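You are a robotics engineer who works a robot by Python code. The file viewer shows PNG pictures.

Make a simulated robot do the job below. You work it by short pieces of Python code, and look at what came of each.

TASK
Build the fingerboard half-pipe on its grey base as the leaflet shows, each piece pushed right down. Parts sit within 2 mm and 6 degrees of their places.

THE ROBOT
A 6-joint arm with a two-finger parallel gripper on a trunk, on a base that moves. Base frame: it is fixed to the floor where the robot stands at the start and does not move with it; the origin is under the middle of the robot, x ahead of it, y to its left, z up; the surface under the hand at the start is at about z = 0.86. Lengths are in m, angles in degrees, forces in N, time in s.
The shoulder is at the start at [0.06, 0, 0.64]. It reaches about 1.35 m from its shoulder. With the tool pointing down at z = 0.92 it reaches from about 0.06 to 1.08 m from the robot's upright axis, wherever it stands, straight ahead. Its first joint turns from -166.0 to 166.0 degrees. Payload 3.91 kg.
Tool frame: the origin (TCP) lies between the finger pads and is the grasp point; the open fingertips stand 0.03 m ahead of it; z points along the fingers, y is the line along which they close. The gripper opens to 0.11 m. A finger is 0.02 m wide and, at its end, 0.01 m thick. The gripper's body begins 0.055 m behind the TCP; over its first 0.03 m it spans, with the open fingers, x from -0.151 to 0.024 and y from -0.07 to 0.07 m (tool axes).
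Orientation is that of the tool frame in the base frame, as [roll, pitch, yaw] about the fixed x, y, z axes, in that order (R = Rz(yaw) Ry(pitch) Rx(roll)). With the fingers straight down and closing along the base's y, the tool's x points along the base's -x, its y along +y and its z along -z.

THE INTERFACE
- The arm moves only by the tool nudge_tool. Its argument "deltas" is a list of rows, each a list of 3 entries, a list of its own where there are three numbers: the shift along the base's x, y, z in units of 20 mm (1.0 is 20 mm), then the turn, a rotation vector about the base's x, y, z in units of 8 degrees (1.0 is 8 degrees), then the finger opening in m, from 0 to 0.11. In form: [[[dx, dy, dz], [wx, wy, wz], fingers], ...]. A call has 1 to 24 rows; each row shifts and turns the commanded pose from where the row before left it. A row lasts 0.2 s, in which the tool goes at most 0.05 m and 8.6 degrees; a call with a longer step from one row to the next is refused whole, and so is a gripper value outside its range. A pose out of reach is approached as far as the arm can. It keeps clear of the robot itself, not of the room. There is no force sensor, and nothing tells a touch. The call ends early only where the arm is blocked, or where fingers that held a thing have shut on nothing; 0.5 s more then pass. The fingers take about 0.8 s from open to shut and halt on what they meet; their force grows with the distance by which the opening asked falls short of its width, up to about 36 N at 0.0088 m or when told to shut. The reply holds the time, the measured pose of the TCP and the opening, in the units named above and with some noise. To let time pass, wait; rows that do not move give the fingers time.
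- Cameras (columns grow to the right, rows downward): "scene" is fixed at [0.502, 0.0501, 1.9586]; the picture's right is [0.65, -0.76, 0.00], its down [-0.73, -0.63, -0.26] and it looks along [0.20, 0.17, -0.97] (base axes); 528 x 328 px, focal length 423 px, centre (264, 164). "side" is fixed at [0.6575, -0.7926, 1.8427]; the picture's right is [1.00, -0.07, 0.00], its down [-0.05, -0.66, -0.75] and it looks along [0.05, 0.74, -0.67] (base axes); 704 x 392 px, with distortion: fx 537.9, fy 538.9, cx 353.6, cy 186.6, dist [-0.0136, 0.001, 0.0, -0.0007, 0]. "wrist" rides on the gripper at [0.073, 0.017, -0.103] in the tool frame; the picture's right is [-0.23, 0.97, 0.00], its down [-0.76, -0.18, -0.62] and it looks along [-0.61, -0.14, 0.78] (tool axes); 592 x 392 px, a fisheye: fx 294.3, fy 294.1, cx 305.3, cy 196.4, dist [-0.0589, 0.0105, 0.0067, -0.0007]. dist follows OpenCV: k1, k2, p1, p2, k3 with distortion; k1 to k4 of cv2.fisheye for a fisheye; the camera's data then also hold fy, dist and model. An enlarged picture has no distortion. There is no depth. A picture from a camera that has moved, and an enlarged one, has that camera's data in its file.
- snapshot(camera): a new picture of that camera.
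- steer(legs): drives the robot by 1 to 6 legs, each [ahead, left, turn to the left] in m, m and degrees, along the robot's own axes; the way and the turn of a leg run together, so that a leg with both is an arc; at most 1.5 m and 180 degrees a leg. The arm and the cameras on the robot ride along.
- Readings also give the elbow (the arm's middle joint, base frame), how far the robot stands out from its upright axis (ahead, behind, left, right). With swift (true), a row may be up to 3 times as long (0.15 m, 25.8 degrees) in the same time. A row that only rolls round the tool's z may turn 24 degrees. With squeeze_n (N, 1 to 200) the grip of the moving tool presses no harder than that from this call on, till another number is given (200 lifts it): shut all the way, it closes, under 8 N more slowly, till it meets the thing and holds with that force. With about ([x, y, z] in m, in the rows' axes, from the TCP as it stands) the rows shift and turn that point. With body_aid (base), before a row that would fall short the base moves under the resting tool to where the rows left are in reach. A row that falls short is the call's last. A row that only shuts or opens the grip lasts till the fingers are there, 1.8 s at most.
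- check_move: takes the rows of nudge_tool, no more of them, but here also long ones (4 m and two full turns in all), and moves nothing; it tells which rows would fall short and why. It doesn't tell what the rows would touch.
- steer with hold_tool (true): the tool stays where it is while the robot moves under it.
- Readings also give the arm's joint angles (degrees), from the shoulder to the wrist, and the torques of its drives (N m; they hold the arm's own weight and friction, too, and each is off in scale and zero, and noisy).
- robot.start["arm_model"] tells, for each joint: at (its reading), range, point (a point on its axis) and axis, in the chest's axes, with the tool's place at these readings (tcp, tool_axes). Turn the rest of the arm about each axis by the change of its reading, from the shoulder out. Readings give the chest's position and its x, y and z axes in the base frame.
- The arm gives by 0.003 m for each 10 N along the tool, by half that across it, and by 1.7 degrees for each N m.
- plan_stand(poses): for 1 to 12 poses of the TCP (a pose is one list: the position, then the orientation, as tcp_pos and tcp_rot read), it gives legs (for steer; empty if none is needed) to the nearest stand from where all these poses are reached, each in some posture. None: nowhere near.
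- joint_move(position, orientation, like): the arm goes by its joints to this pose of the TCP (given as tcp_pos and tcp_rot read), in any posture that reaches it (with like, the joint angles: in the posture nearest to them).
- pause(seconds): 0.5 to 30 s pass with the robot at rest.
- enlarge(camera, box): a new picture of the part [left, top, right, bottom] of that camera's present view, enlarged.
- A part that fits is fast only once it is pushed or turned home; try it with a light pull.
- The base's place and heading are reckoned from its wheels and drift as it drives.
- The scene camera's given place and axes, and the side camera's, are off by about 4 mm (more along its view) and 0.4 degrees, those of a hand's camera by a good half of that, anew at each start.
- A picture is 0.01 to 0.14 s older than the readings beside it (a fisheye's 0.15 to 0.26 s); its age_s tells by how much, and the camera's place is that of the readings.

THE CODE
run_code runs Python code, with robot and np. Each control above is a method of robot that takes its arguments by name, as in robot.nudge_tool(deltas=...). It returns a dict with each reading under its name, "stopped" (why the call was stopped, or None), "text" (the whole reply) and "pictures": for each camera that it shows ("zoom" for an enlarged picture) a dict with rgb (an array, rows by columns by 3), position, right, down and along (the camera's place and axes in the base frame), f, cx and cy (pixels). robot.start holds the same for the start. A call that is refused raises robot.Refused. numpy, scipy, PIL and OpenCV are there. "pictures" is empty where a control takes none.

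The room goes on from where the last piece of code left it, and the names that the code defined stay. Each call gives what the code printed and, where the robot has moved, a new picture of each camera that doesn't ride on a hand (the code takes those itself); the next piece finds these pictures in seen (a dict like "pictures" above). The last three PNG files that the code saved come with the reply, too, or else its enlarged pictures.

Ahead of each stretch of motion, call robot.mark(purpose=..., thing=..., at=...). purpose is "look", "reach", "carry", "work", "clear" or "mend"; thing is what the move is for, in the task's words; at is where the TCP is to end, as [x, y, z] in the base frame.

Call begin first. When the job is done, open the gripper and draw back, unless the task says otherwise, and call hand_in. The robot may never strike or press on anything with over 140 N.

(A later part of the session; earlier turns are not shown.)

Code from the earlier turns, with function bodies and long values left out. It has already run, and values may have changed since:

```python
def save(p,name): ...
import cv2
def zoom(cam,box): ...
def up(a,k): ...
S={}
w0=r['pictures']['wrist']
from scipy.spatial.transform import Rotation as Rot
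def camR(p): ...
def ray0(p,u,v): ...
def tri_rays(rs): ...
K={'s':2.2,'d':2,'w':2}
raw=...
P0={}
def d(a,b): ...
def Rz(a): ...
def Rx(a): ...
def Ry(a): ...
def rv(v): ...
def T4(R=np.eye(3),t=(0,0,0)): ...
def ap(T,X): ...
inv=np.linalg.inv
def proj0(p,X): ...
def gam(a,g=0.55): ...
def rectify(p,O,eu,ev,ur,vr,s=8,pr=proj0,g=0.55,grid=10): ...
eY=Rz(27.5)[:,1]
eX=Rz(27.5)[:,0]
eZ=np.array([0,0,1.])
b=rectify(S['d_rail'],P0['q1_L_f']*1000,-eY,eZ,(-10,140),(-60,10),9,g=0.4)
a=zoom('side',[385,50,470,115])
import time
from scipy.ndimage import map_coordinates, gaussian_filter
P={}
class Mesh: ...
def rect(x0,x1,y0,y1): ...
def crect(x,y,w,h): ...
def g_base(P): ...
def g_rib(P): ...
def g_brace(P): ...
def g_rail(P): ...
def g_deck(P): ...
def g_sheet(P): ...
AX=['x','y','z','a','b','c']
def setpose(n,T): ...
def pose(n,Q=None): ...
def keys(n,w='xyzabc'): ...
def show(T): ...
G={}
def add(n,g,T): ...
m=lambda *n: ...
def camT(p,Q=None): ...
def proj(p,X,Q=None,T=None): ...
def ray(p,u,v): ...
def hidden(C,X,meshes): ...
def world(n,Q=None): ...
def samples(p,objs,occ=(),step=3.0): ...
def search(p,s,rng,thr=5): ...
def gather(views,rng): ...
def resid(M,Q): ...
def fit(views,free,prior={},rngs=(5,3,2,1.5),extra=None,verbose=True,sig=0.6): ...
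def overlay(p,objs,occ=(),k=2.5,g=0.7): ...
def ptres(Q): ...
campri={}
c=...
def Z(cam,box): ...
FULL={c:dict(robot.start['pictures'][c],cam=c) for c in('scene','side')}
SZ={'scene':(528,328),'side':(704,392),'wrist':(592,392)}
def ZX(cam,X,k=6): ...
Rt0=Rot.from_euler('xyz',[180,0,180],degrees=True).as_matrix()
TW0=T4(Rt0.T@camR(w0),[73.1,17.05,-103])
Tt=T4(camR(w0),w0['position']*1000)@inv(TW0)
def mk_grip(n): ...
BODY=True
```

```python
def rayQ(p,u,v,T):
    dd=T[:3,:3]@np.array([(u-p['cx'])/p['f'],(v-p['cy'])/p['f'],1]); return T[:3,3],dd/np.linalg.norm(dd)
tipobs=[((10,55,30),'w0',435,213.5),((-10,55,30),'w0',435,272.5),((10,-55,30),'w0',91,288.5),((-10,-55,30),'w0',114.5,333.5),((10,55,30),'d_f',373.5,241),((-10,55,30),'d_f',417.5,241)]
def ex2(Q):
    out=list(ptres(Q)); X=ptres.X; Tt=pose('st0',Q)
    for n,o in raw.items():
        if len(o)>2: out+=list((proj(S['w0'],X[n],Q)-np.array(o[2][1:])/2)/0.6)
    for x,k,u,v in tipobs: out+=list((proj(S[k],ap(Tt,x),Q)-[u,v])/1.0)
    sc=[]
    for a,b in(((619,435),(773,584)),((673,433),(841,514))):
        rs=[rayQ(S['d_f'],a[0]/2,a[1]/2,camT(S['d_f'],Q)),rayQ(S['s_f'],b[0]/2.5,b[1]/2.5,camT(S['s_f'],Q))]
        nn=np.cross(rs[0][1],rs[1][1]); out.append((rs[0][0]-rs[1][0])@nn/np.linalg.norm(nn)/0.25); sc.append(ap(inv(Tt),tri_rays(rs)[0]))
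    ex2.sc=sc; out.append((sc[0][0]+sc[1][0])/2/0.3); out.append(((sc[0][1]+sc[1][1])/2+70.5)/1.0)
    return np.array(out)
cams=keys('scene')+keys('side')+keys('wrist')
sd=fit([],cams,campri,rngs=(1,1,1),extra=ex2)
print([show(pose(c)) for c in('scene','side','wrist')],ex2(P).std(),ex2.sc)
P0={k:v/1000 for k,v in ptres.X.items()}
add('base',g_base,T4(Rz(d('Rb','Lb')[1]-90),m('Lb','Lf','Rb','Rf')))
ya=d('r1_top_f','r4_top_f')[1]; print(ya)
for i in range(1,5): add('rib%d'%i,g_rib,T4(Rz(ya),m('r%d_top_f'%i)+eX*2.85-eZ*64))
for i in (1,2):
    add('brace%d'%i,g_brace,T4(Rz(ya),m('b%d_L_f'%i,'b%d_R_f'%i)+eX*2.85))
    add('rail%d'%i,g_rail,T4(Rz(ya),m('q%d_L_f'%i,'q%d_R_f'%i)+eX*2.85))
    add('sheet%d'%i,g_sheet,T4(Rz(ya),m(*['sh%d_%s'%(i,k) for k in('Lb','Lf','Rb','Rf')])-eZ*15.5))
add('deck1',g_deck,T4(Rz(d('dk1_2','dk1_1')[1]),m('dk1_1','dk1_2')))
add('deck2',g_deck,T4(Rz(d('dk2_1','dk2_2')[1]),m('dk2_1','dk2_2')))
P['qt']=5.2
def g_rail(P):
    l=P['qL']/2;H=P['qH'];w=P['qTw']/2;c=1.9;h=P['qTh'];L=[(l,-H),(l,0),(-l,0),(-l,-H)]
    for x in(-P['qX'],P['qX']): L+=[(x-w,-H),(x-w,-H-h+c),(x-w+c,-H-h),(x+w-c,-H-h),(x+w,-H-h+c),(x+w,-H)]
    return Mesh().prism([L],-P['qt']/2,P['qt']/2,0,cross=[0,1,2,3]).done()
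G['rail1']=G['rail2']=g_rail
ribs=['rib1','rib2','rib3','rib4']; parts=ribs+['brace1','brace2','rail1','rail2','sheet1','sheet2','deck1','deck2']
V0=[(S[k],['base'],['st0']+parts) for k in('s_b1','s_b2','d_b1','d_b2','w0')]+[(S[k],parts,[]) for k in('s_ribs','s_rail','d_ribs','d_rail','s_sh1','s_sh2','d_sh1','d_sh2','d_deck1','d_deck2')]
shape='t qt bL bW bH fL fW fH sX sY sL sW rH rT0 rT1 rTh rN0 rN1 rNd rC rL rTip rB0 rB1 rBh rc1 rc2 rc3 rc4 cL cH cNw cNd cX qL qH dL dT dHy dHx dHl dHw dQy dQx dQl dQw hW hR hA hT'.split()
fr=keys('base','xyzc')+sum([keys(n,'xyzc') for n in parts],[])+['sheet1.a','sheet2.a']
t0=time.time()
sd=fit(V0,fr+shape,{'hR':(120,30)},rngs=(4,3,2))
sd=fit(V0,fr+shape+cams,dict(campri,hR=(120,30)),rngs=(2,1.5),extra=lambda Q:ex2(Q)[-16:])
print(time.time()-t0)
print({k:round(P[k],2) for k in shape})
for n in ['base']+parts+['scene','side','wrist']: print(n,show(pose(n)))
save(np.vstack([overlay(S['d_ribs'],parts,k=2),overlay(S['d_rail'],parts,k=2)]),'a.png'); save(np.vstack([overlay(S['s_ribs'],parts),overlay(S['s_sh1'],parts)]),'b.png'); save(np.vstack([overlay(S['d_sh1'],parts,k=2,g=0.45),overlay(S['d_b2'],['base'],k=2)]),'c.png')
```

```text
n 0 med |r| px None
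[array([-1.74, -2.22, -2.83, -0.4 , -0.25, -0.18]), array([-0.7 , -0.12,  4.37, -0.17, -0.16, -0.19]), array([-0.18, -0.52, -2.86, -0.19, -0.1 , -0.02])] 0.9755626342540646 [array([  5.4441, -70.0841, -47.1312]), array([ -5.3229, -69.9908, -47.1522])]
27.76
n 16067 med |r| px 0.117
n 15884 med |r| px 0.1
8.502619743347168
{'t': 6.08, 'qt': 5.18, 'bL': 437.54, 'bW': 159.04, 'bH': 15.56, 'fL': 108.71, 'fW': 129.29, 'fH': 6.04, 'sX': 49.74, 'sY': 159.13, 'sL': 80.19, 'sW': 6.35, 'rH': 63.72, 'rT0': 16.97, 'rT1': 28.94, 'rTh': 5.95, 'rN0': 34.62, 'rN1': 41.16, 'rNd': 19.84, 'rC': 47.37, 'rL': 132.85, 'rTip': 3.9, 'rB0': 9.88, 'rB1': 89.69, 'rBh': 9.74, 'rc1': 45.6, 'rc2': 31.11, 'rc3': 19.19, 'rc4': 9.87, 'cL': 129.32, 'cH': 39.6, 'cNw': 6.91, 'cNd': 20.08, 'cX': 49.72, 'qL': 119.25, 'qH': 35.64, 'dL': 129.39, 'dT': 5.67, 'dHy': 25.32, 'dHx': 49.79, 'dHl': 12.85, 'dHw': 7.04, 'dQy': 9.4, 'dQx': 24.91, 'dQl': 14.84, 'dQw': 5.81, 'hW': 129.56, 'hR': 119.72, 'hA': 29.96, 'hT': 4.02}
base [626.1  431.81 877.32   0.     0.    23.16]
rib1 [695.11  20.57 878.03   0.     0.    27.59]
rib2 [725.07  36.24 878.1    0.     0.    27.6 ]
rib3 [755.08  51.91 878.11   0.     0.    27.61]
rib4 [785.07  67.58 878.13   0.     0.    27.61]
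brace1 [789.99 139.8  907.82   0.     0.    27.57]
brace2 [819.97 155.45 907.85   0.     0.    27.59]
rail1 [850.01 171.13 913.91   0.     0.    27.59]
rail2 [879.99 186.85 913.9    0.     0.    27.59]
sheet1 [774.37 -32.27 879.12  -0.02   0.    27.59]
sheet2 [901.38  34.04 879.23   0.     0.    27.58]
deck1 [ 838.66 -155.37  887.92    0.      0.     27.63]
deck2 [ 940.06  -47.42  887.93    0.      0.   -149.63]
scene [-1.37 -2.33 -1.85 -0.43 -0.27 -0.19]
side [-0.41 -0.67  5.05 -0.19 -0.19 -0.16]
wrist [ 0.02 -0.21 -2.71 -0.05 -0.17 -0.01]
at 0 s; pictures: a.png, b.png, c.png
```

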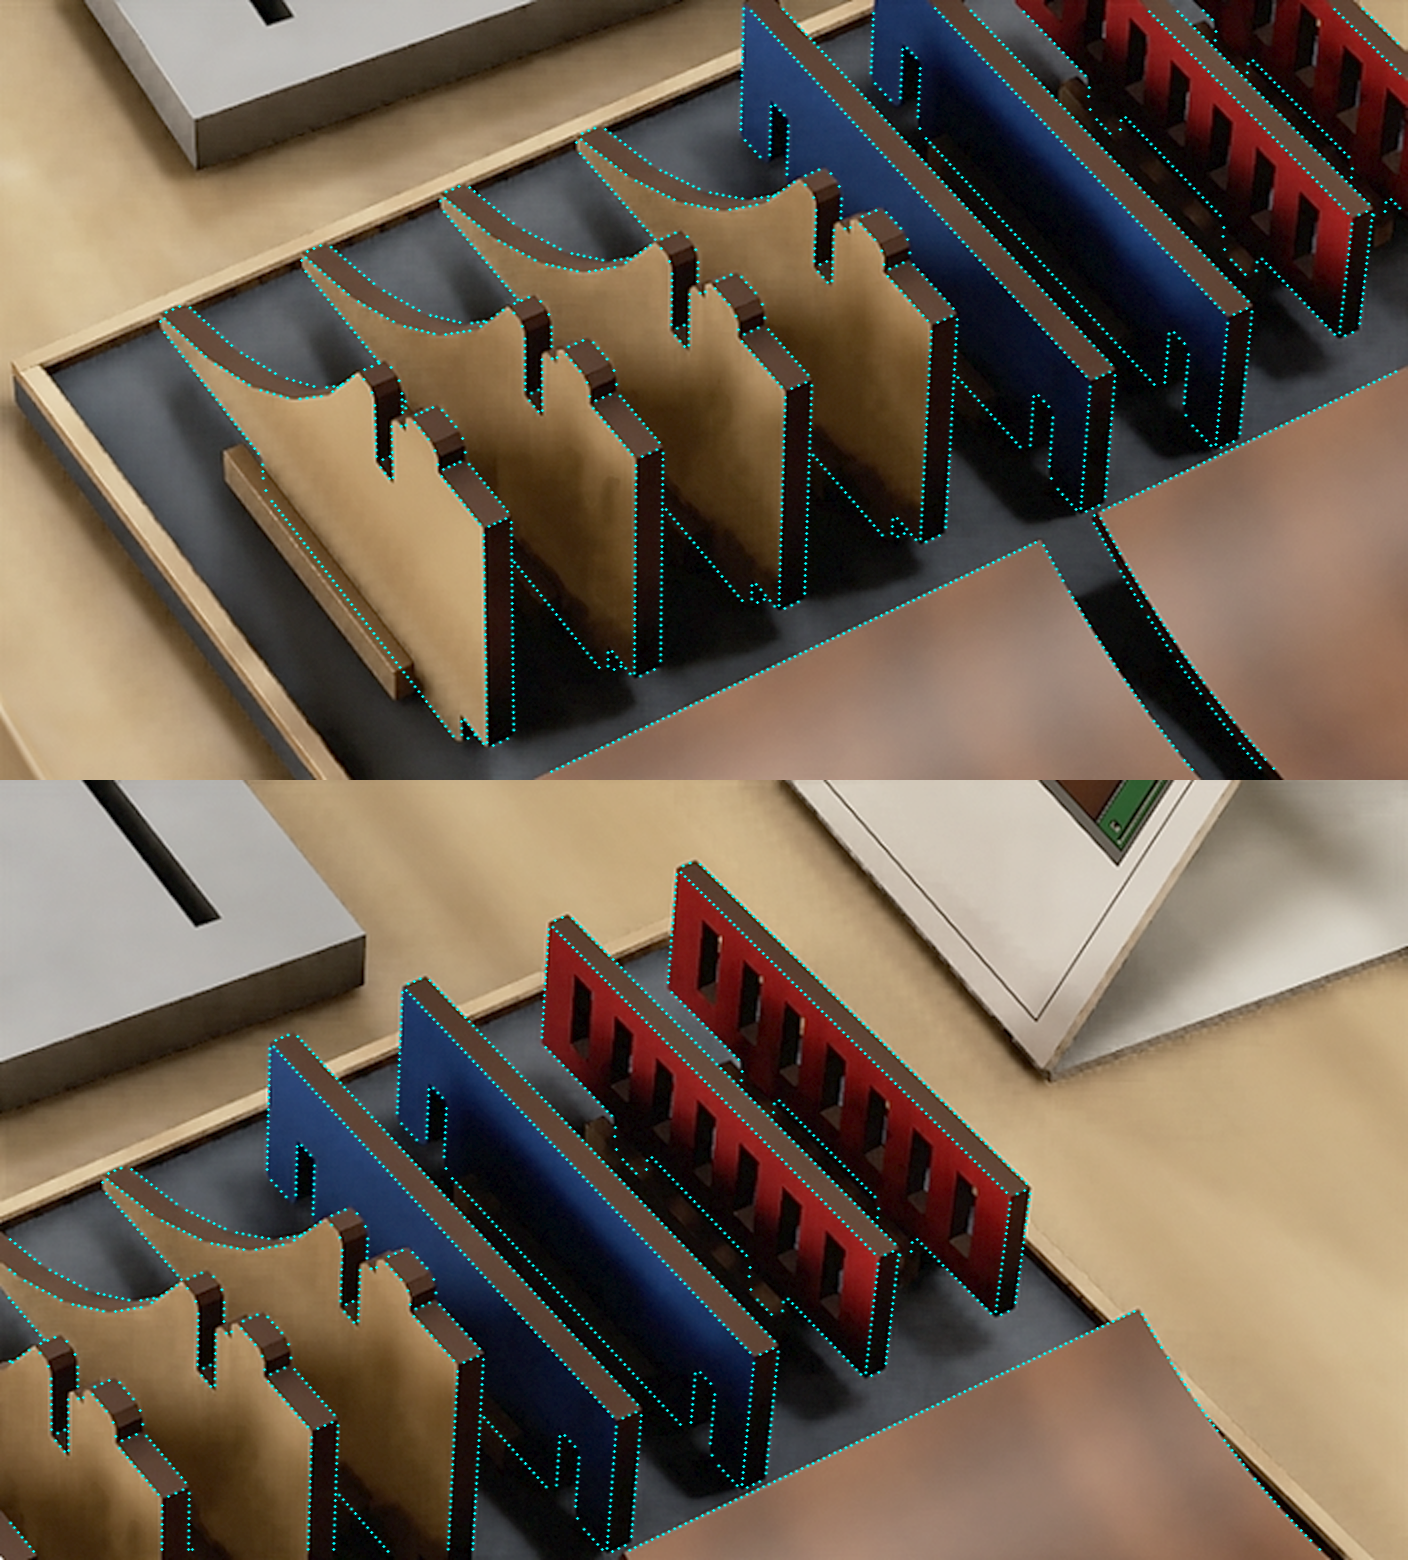

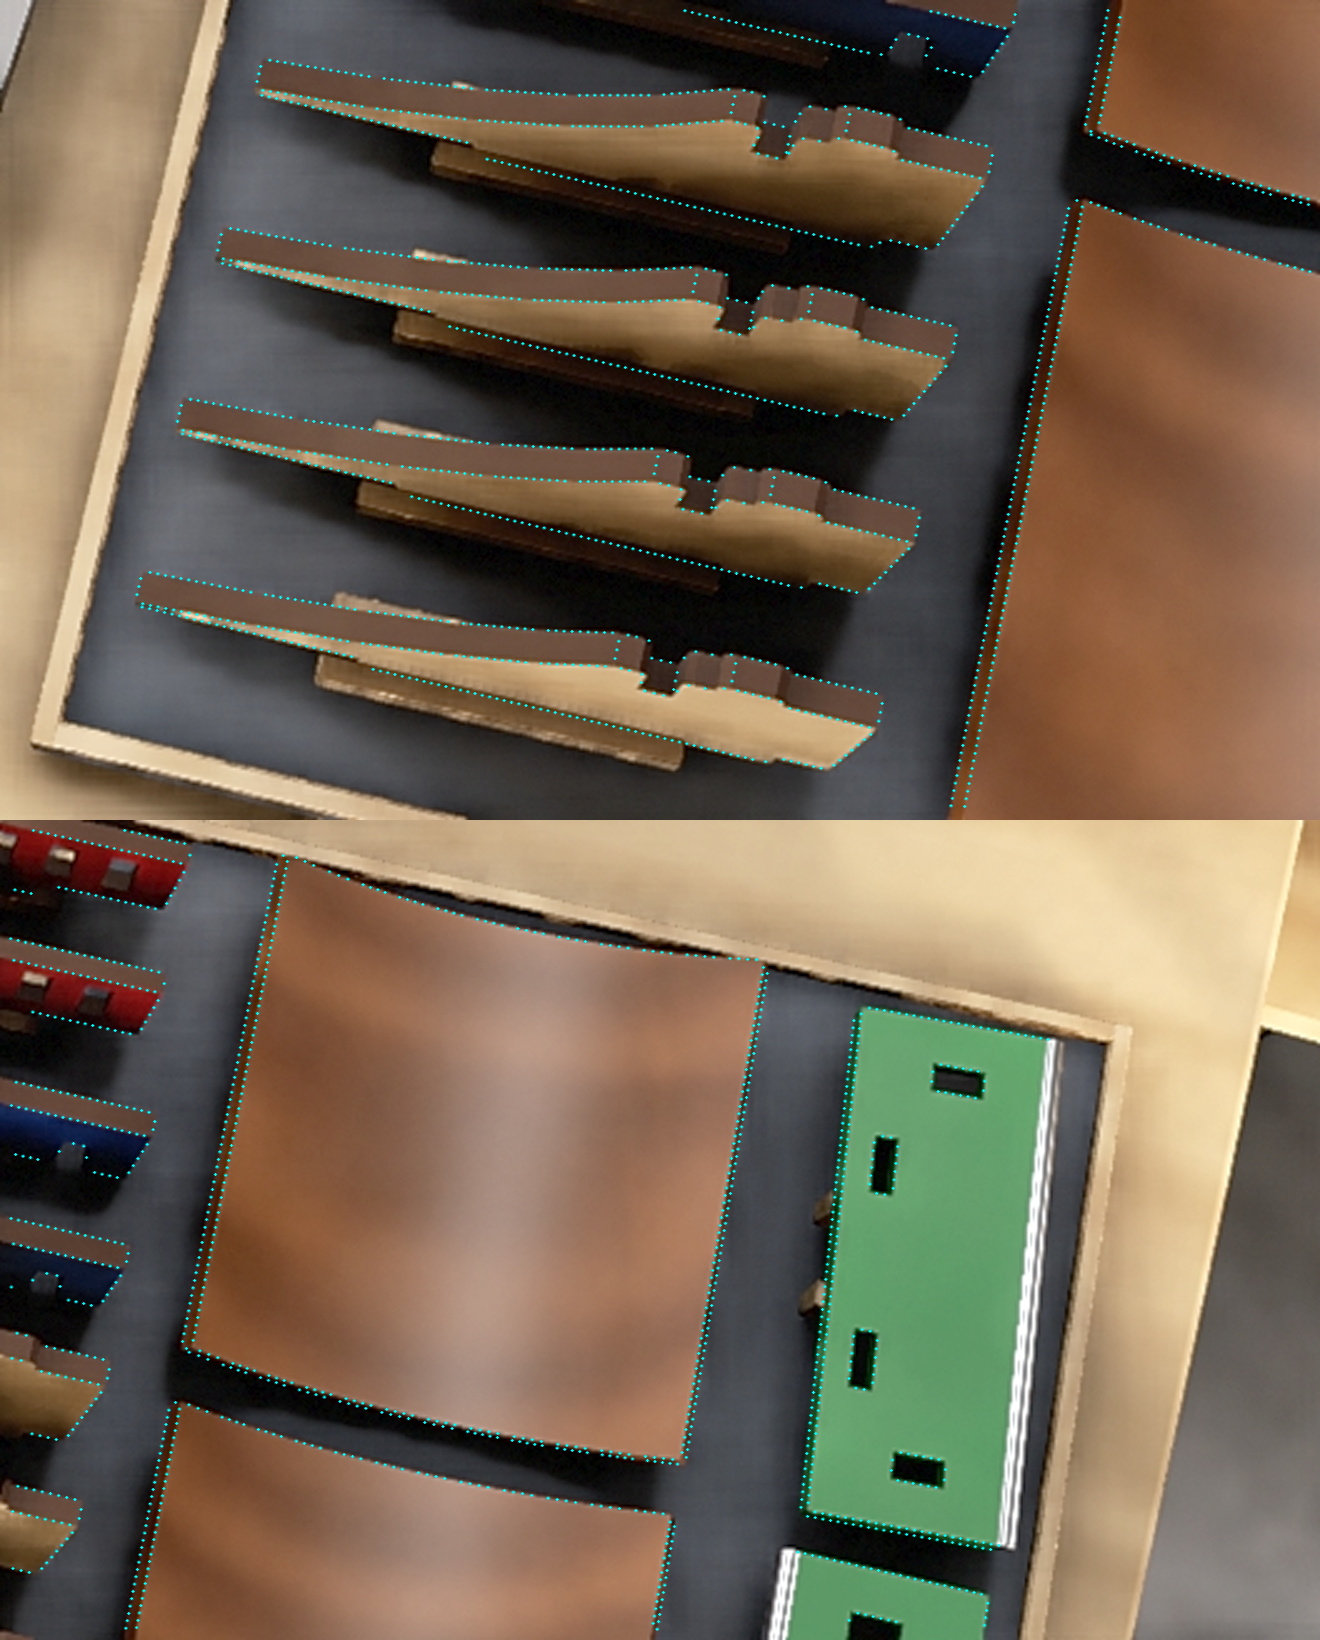

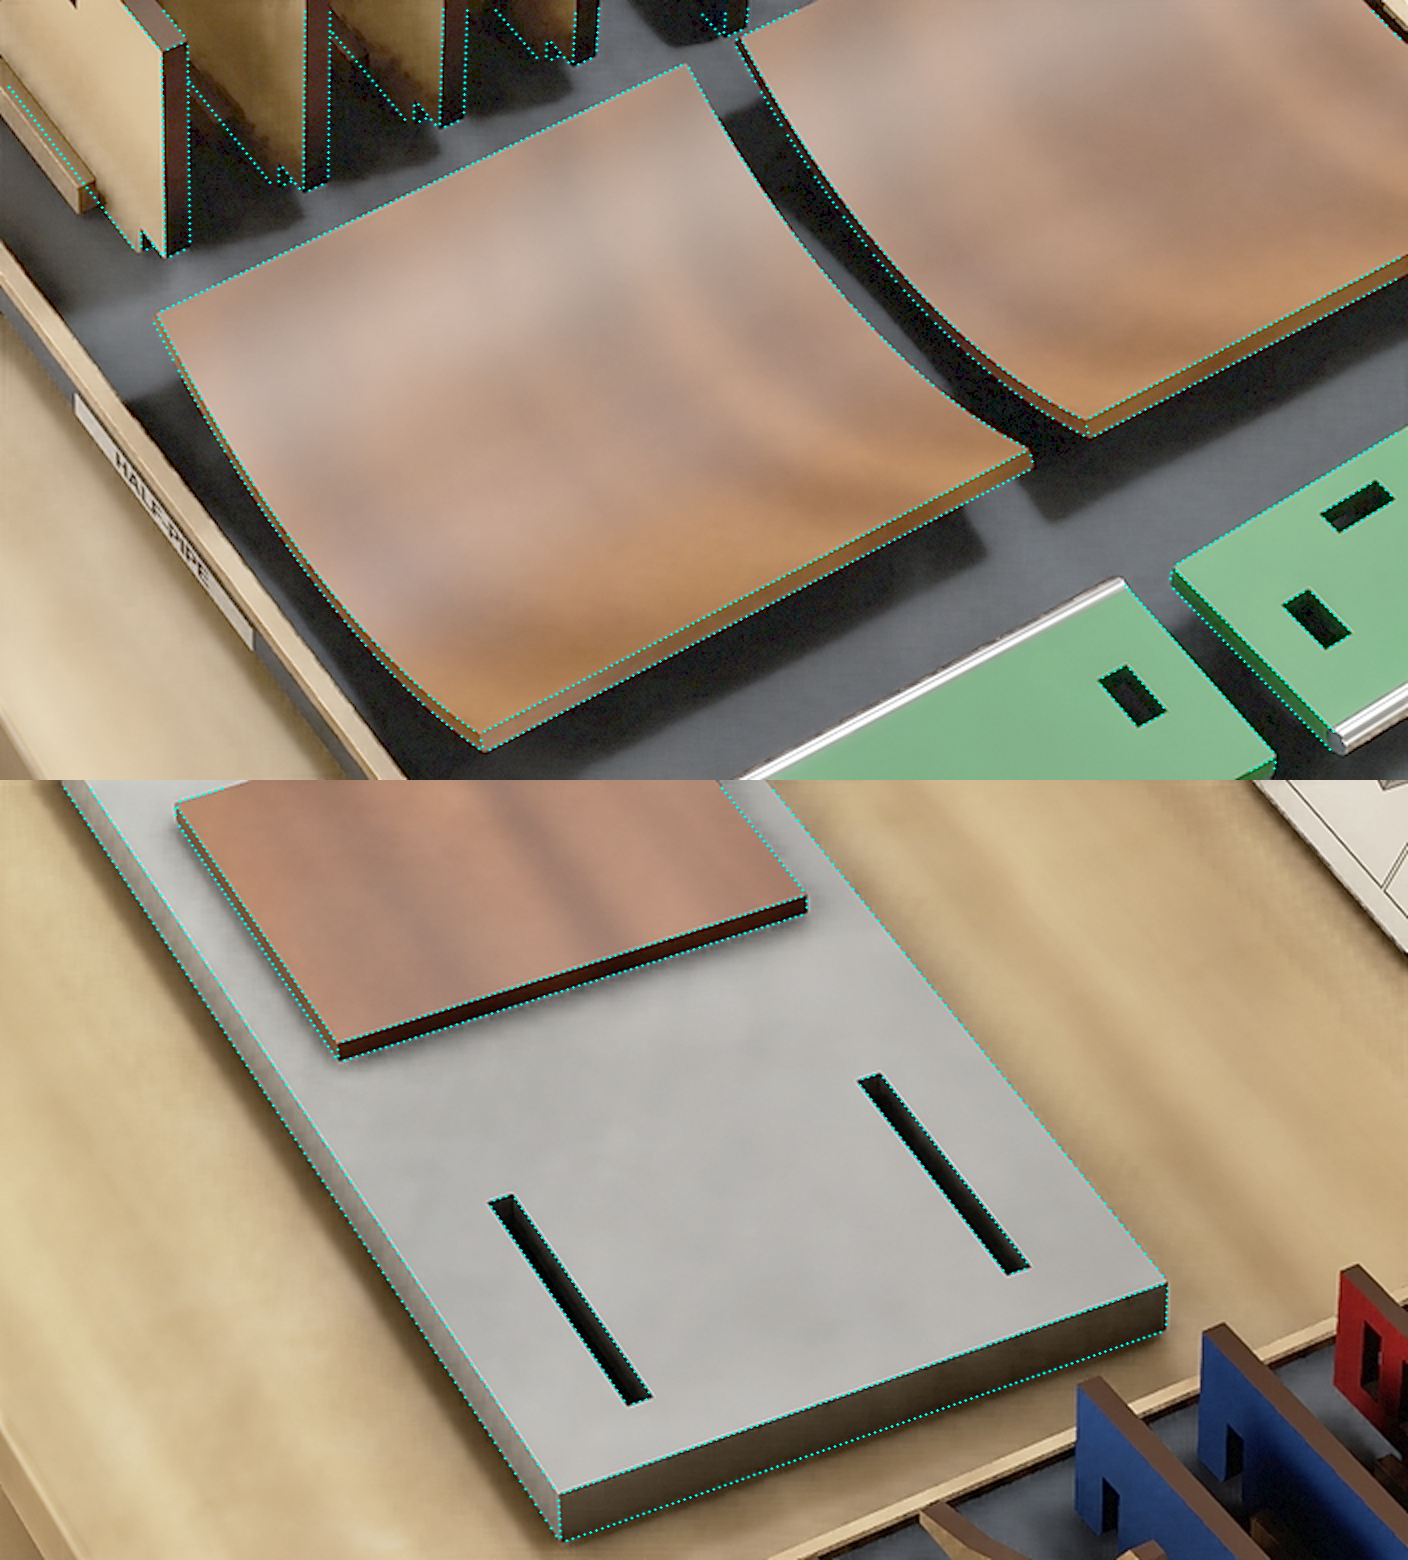

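```python
nom={'bL':(440,0.1),'bW':(160,0.1),'sX':(50,0.02),'sY':(160,0.02),'cX':(50,0.03),'dHx':(50,0.03),'hR':(120,30)}
sd=fit(V0,fr+shape+cams,dict(campri,**nom),rngs=(2,2,1.5),extra=lambda Q:ex2(Q)[-16:])
print({k:round(P[k],2) for k in shape})
for n in ['base']+parts+['scene','side','wrist']: print(n,show(pose(n)))
print(ex2(P)[-16:],ex2.sc)
def tri(*o):
    X,e=tri_rays([ray(p,u,v) for p,u,v in o]); return X,e
def onz(p,u,v,z): o,dd=ray(p,u,v); return o+dd*(z-o[2])/dd[2]
ls=dict(FULL['scene'],f=1155.9,cx=261.3,cy=448.3)
TB=pose('base')
LF={}
for n,a,b in(('BL',(35,184),(360,119)),('BR',(420,303),(432.5,202)),('TR',(508,28),(496,104))):
    X,e=tri((ls,*a),(FULL['side'],*b)); LF[n]=X; print(n,X,e,ap(inv(TB),X))
LF['TL']=LF['TR']+LF['BL']-LF['BR']; print(LF['TL'],ap(inv(TB),LF['TL']))
TS1=pose('sheet1')
for n,a,b in(('rack L top front',(S['s_ribs'],277/2.2,(1318-722)/2.2),(S['d_ribs'],223/2,452/2)),('rack R top front',(S['s_ribs'],599/2.2,(1393-722)/2.2),(S['d_ribs'],395/2,672/2)),('tray corner',(S['s_ribs'],27/2.2,(1375-722)/2.2),(S['d_ribs'],12/2,364/2)),('tray corner2',(S['s_sh1'],997/2.2,182/2.2),(S['d_deck2'],1186/2,(1167-780)/2))):
    X,e=tri(a,b); print(n,X,e,ap(inv(TS1),X))
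for n,a,b in(('guide1',(S['s_f'],828/2.5,305/2.5),(S['d_f'],762/2,363/2)),('guide2',(S['s_f'],540/2.5,593/2.5),(S['d_f'],535/2,370/2)),('guide3',(S['s_f'],445/2.5,555/2.5),(S['d_f'],518/2,278/2))):
    X,e=tri(a,b); print(n,e,ap(inv(pose('st0')),X))
a=Z('side',[190,40,400,150]); b=Z('scene',[0,0,170,200]); S['d_bin']=a;S['s_bin']=b
save(up(a['rgb'],2),'a.png'); save(up(b['rgb'],2.5),'b.png')
a=rectify(S['s_sh2'],pose('deck1')[:3,3],pose('deck1')[:3,0],pose('deck1')[:3,1],(-75,75),(-15,65),8,pr=proj)
b=rectify(S['d_deck2'],ap(pose('deck2'),[65,0,0]),pose('deck2')[:3,1],eZ,(-10,65),(-25,15),16,pr=proj,grid=5)
save(np.vstack([a,b]),'c.png')
```

```text
n 15868 med |r| px 0.1
{'t': 6.12, 'qt': 5.21, 'bL': 439.93, 'bW': 159.91, 'bH': 15.59, 'fL': 109.3, 'fW': 129.98, 'fH': 6.07, 'sX': 50.0, 'sY': 160.0, 'sL': 80.63, 'sW': 6.38, 'rH': 64.05, 'rT0': 17.05, 'rT1': 29.08, 'rTh': 5.99, 'rN0': 34.8, 'rN1': 41.38, 'rNd': 19.94, 'rC': 47.63, 'rL': 133.56, 'rTip': 3.9, 'rB0': 9.93, 'rB1': 90.16, 'rBh': 9.8, 'rc1': 46.23, 'rc2': 31.61, 'rc3': 19.57, 'rc4': 10.11, 'cL': 130.01, 'cH': 39.81, 'cNw': 6.94, 'cNd': 20.19, 'cX': 50.0, 'qL': 119.89, 'qH': 35.83, 'dL': 130.08, 'dT': 5.7, 'dHy': 25.46, 'dHx': 50.03, 'dHl': 12.91, 'dHw': 7.08, 'dQy': 9.45, 'dQx': 25.04, 'dQl': 14.92, 'dQw': 5.84, 'hW': 130.25, 'hR': 120.37, 'hA': 29.95, 'hT': 4.04}
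base [627.38 431.83 875.49   0.     0.    23.13]
rib1 [696.57  18.32 876.23   0.     0.    27.56]
rib2 [726.7   34.07 876.29   0.     0.    27.58]
rib3 [756.88  49.81 876.29   0.     0.    27.58]
rib4 [787.04  65.55 876.31   0.     0.    27.59]
brace1 [792.01 138.15 906.15   0.     0.    27.55]
brace2 [822.16 153.87 906.18   0.     0.    27.56]
rail1 [852.37 169.63 912.27   0.     0.    27.56]
rail2 [882.52 185.42 912.25   0.     0.    27.56]
sheet1 [776.23 -34.83 877.3   -0.01   0.    27.56]
sheet2 [903.94  31.77 877.41   0.01   0.    27.56]
deck1 [ 840.8  -158.62  886.15    0.      0.     27.6 ]
deck2 [ 942.79  -50.14  886.15    0.      0.   -149.66]
scene [ 0.55 -2.47 -5.97 -0.43 -0.27 -0.16]
side [ 1.    1.25 -1.95 -0.18 -0.17 -0.14]
wrist [-0.05 -0.06 -3.23 -0.01 -0.15  0.01]
[-1.2082  0.2346 -0.8741 -0.2517  0.1697 -1.0993  1.6788  1.5793 -0.8548  0.284   0.4152 -1.1916 -0.6301  0.3765 -0.2622 -0.3896] [array([  5.3257, -70.9353, -47.6989]), array([ -5.483 , -70.844 , -47.7114])]
BL [773.4961 602.8437 872.2194] 0.35533146410185656 [201.5484  99.8754  -3.2722]
BR [935.6659 218.6574 865.5494] 0.03853324687564435 [ 199.7829 -317.1318   -9.9422]
TR [1073.1228  277.6303 1124.8181] 2.276334758751806 [ 349.3561 -316.8892  249.3265]
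[ 910.953   661.8166 1131.4881] [351.1216 100.118  255.9965]
rack L top front [644.1609 100.9327 874.343 ] 0.03901374192903093 [-54.2633 181.468   -2.9119]
rack R top front [676.8333  38.6678 875.1474] 0.0942234775431014 [-54.1085 111.1515  -2.1244]
tray corner [600.4024 133.8471 869.0076] 0.09341202905525123 [-77.8265 230.8954  -8.2353]
tray corner2 [1046.5459  -73.2147  870.2597] 0.23297759636992027 [ 221.8799 -159.098    -7.0772]
guide1 0.2535423893765721 [-22.2671 -54.0521 -53.795 ]
guide2 0.17282920828512668 [ 23.0568 -54.0125 -53.8025]
guide3 0.01023489337405531 [ 23.2595 -51.6455 -72.5911]
at 0 s; pictures: a.png, b.png, c.png
```

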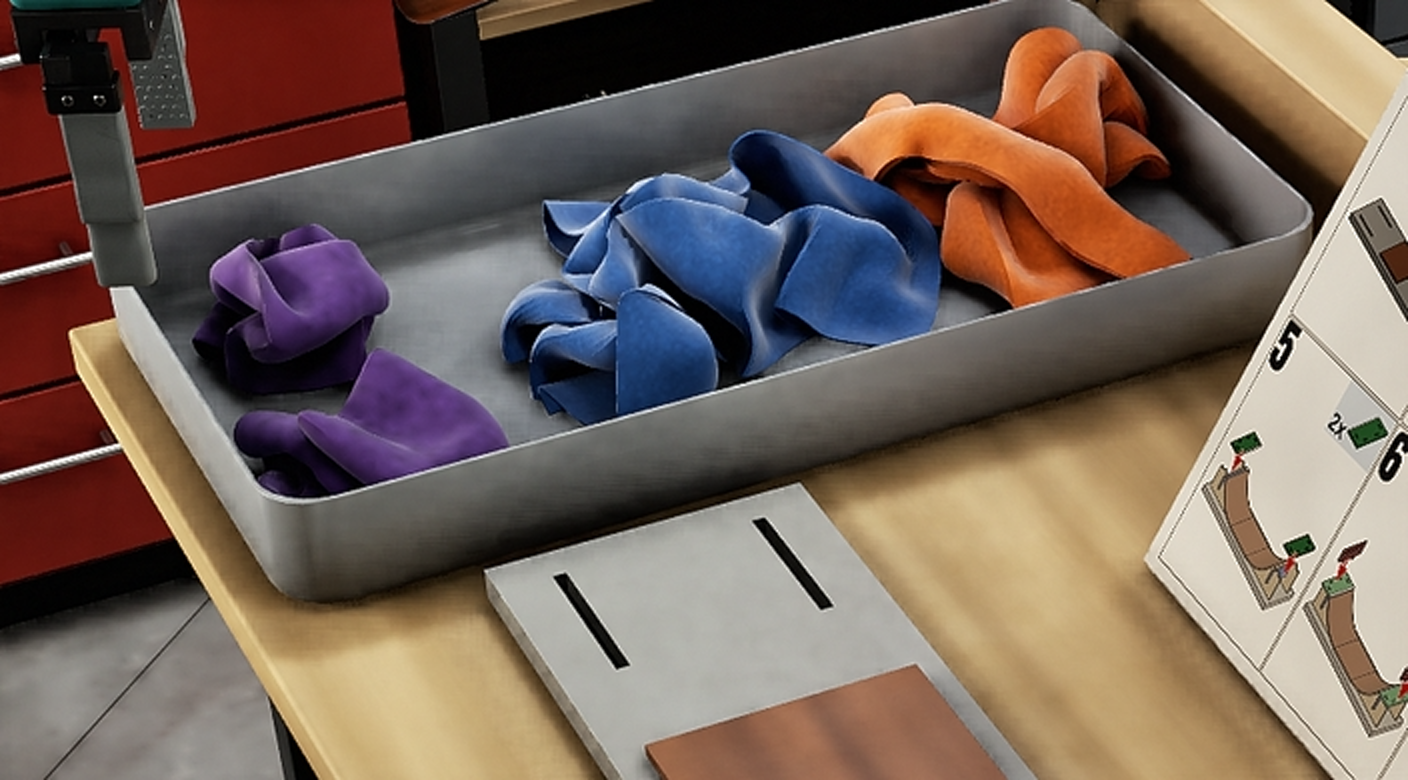

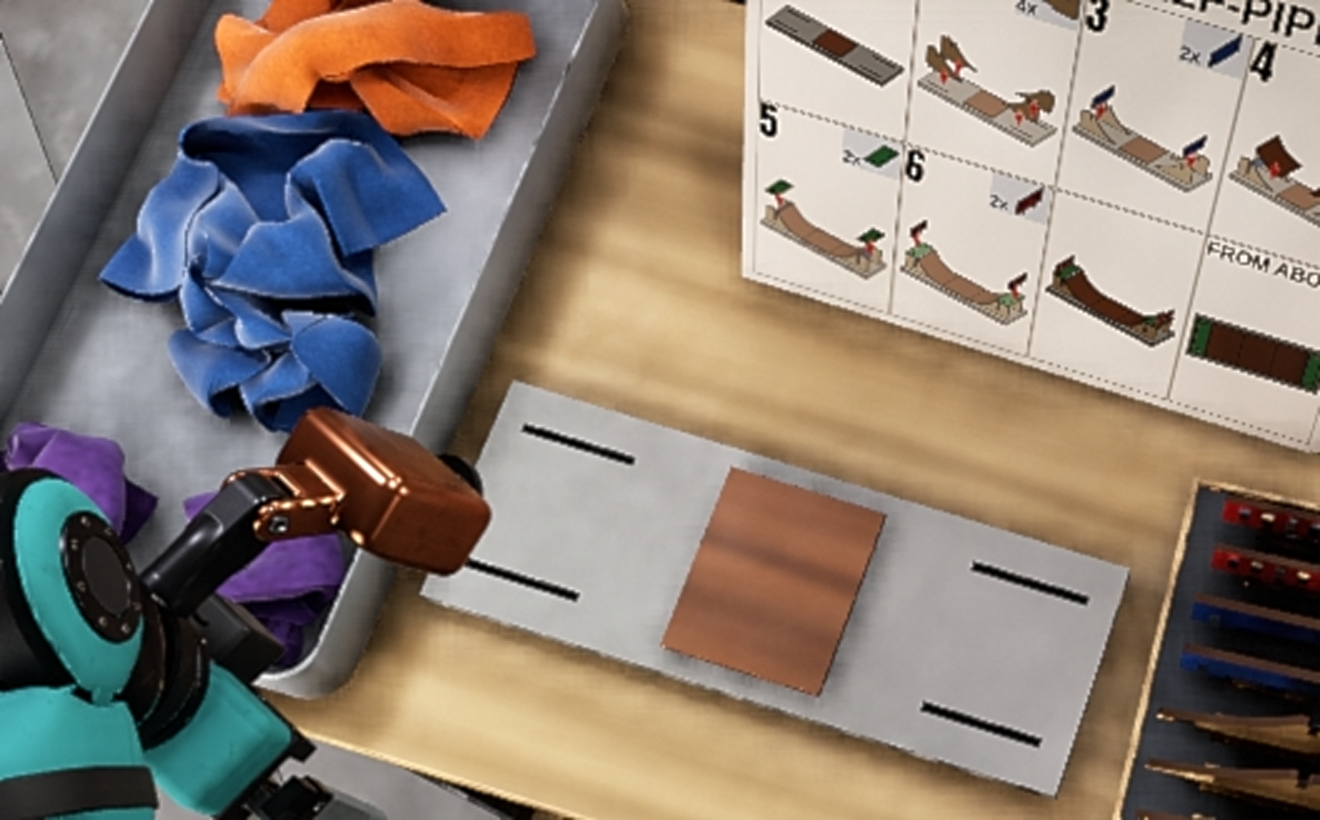

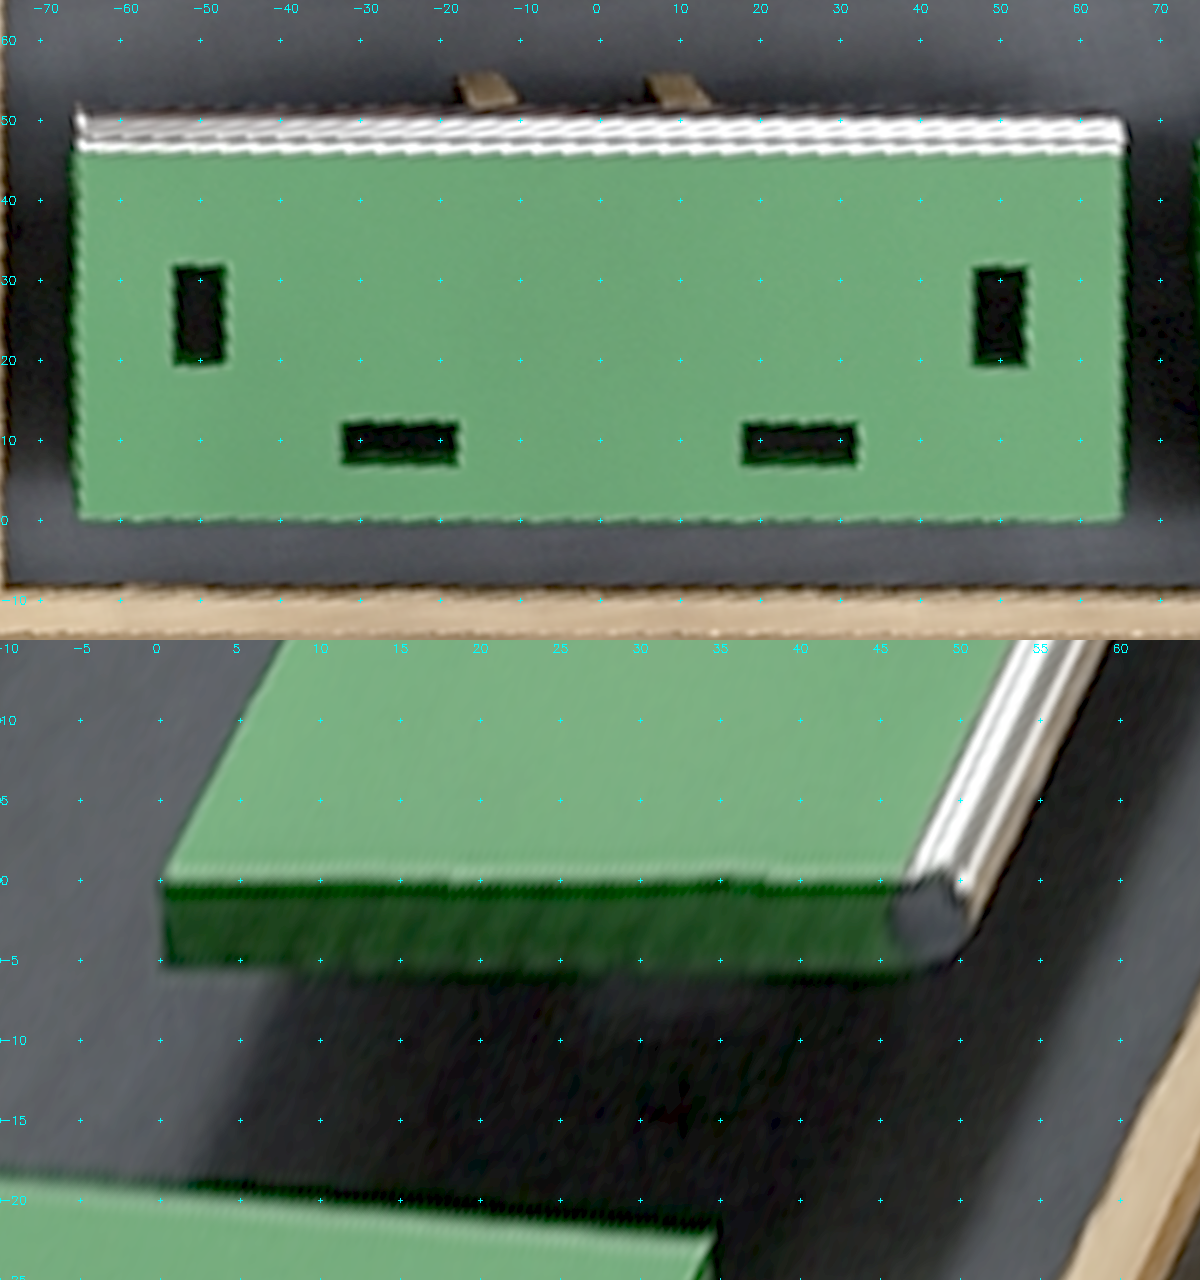

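```python
AM=robot.start['arm_model']; CH=T4(np.array(robot.start['chest axes']).T,np.array(robot.start['chest position'])*1000)
q0=np.array(AM['at']); QR=np.array(AM['range']); JP=np.array(AM['point'])*1000; JA=np.array(AM['axis'])
def orth(M): U,_,Vt=np.linalg.svd(M); return U@Vt
CH[:3,:3]=orth(CH[:3,:3]); M0=T4(orth(np.array(AM['tool_axes']).T),np.array(AM['tcp'])*1000)
def fk(q,full=False):
    T=CH.copy(); pts=[];axs=[]
    for i in range(7):
        pts.append(ap(T,JP[i])); axs.append(T[:3,:3]@JA[i])
        if i==2: continue
        R=rv(JA[i]/np.linalg.norm(JA[i])*(q[i]-q0[i])); T=T@T4(R,JP[i]-R@JP[i])
    return (T@M0,np.array(pts),np.array(axs)) if full else T@M0
def ik(T,q):
    q=np.array(q,float)
    for it in range(100):
        F,pts,axs=fk(q,True); e=np.r_[(T[:3,3]-F[:3,3])/300,Rot.from_matrix(T[:3,:3]@F[:3,:3].T).as_rotvec()]
        if np.linalg.norm(e)<1e-5: break
        J=np.array([np.r_[np.cross(a,F[:3,3]-p)/300,a] for p,a in zip(pts,axs)]).T
        dq=np.degrees(J.T@np.linalg.solve(J@J.T+1e-4*np.eye(6),e)); q+=dq*min(1,10/np.abs(dq).max())
    return q
def down(h): return Rz(h)@Rt0     # h: azimuth of the copper housing
def pinch(end,theta,side,depth=15,xo=0,psi=0):
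    # tool pose in the sheet's frame; end=+1: +y end; side: housing toward side*x
    a=np.radians(30); E=np.array([xo,end*122*np.sin(a),120-122*np.cos(a)]); th=np.radians(theta)
    z=np.array([0,-end*np.cos(th),-np.sin(th)]); x=np.array([-side,0,0.]); R=np.array([x,np.cross(z,x),z]).T@Ry(psi)
    return T4(R,E+R[:,2]*(depth-30))
def sheet_goal(e): return T4(np.eye(3),[0,e*55,126])@T4(Rx(e*30))@T4(np.eye(3),[0,0,-120])
for nm,T in(('sh1',pose('sheet1')),('sh2',pose('sheet2')),('goal',None)):
  for end in(1,-1):
    for side in(1,-1):
        Tt=(T@pinch(end,34,side)) if T is not None else pose('base')@sheet_goal(end)@pinch(end,26,side)
        q=ik(T4(down(27.5 if side>0 else -152.5),Tt[:3,3]),ik(T4(down(0 if side>0 else -75),Tt[:3,3]),q0)); q=ik(Tt,q); print(nm,end,side,np.round(q),np.round(fk(q,True)[1][[3,5]]).tolist())
print(robot.check_move(deltas=[[[15,-19,-8],[0,0,-62/8],0.02]])['text'])
a=Z('side',[40,0,300,145]); S['d_arm']=a; im=up(a['rgb'],2).copy()
for X in fk(q0,True)[1][3:]:
    u,v=proj(a,X)*2; rr=50/((X-camT(a)[:3,3])@camT(a)[:3,2])*a['f']*2; cv2.circle(im,(int(u),int(v)),int(rr),(255,255,0),1)
save(im,'a.png')
a=Z('scene',[0,90,130,328]); im=up(a['rgb'],3).copy()
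for X in fk(q0,True)[1][3:]:
    u,v=proj(a,X)*3; rr=50/((X-camT(a)[:3,3])@camT(a)[:3,2])*a['f']*3; cv2.circle(im,(int(u),int(v)),int(rr),(255,255,0),1)
save(im,'b.png')
for z in(920,930,940,950):
    print(z,[np.round(ap(inv(TB),onz(*o,z)))[:2] for o in((S['d_bin'],350/2,495/2),(S['d_bin'],1000/2,312/2),(S['s_bin'],415/2.5,430/2.5),(S['s_bin'],325/2.5,622/2.5))])
```

```text
sh1 1 1 [-17.   7.   0. 110. -62.  67.  18.] [[177.0, 34.0, 1222.0], [664.0, 181.0, 1015.0]]
sh1 1 -1 [-17.   7.   0. 110. -62.  67. 198.] [[177.0, 34.0, 1222.0], [664.0, 181.0, 1015.0]]
sh1 -1 1 [ 17.  29.   0.  78.  40. 113. -42.] [[376.0, -96.0, 1135.0], [889.0, -251.0, 1015.0]]
sh1 -1 -1 [ 17.  29.   0.  78.  40. 113. 138.] [[376.0, -96.0, 1134.0], [889.0, -251.0, 1015.0]]
sh2 1 1 [-19.  20.   0.  92. -60.  71.  14.] [[295.0, 79.0, 1180.0], [791.0, 248.0, 1015.0]]
sh2 1 -1 [-19.  20.   0.  92. -60.  71. 194.] [[295.0, 79.0, 1180.0], [791.0, 248.0, 1015.0]]
sh2 -1 1 [ 11.  41.   0.  58.  46. 115. -31.] [[479.0, -81.0, 1054.0], [1017.0, -184.0, 1015.0]]
sh2 -1 -1 [ 11.  41.   0.  58.  46. 115. 149.] [[479.0, -81.0, 1054.0], [1017.0, -184.0, 1015.0]]
goal 1 1 [-57.  24.   0.  75. -28. 100.  33.] [[215.0, 235.0, 1163.0], [516.0, 693.0, 1123.0]]
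goal 1 -1 [-57.  24.   0.  75. -28. 100. 213.] [[215.0, 235.0, 1163.0], [516.0, 693.0, 1123.0]]
goal -1 1 [-14.  11.   0.  93.  34.  83. -15.] [[214.0, 38.0, 1213.0], [739.0, 171.0, 1123.0]]
goal -1 -1 [-14.  11.   0.  93.  34.  83. 165.] [[214.0, 38.0, 1213.0], [739.0, 171.0, 1123.0]]
every row is in reach
920 [array([-131.,  241.]), array([202., 250.]), array([ 14., 246.]), array([-122.,  248.])]
930 [array([-135.,  227.]), array([195., 235.]), array([ 12., 241.]), array([-124.,  243.])]
940 [array([-138.,  212.]), array([188., 220.]), array([  9., 235.]), array([-125.,  238.])]
950 [array([-142.,  197.]), array([181., 205.]), array([  6., 230.]), array([-126.,  232.])]
at 0 s; pictures: scene, side, a.png, b.png
```

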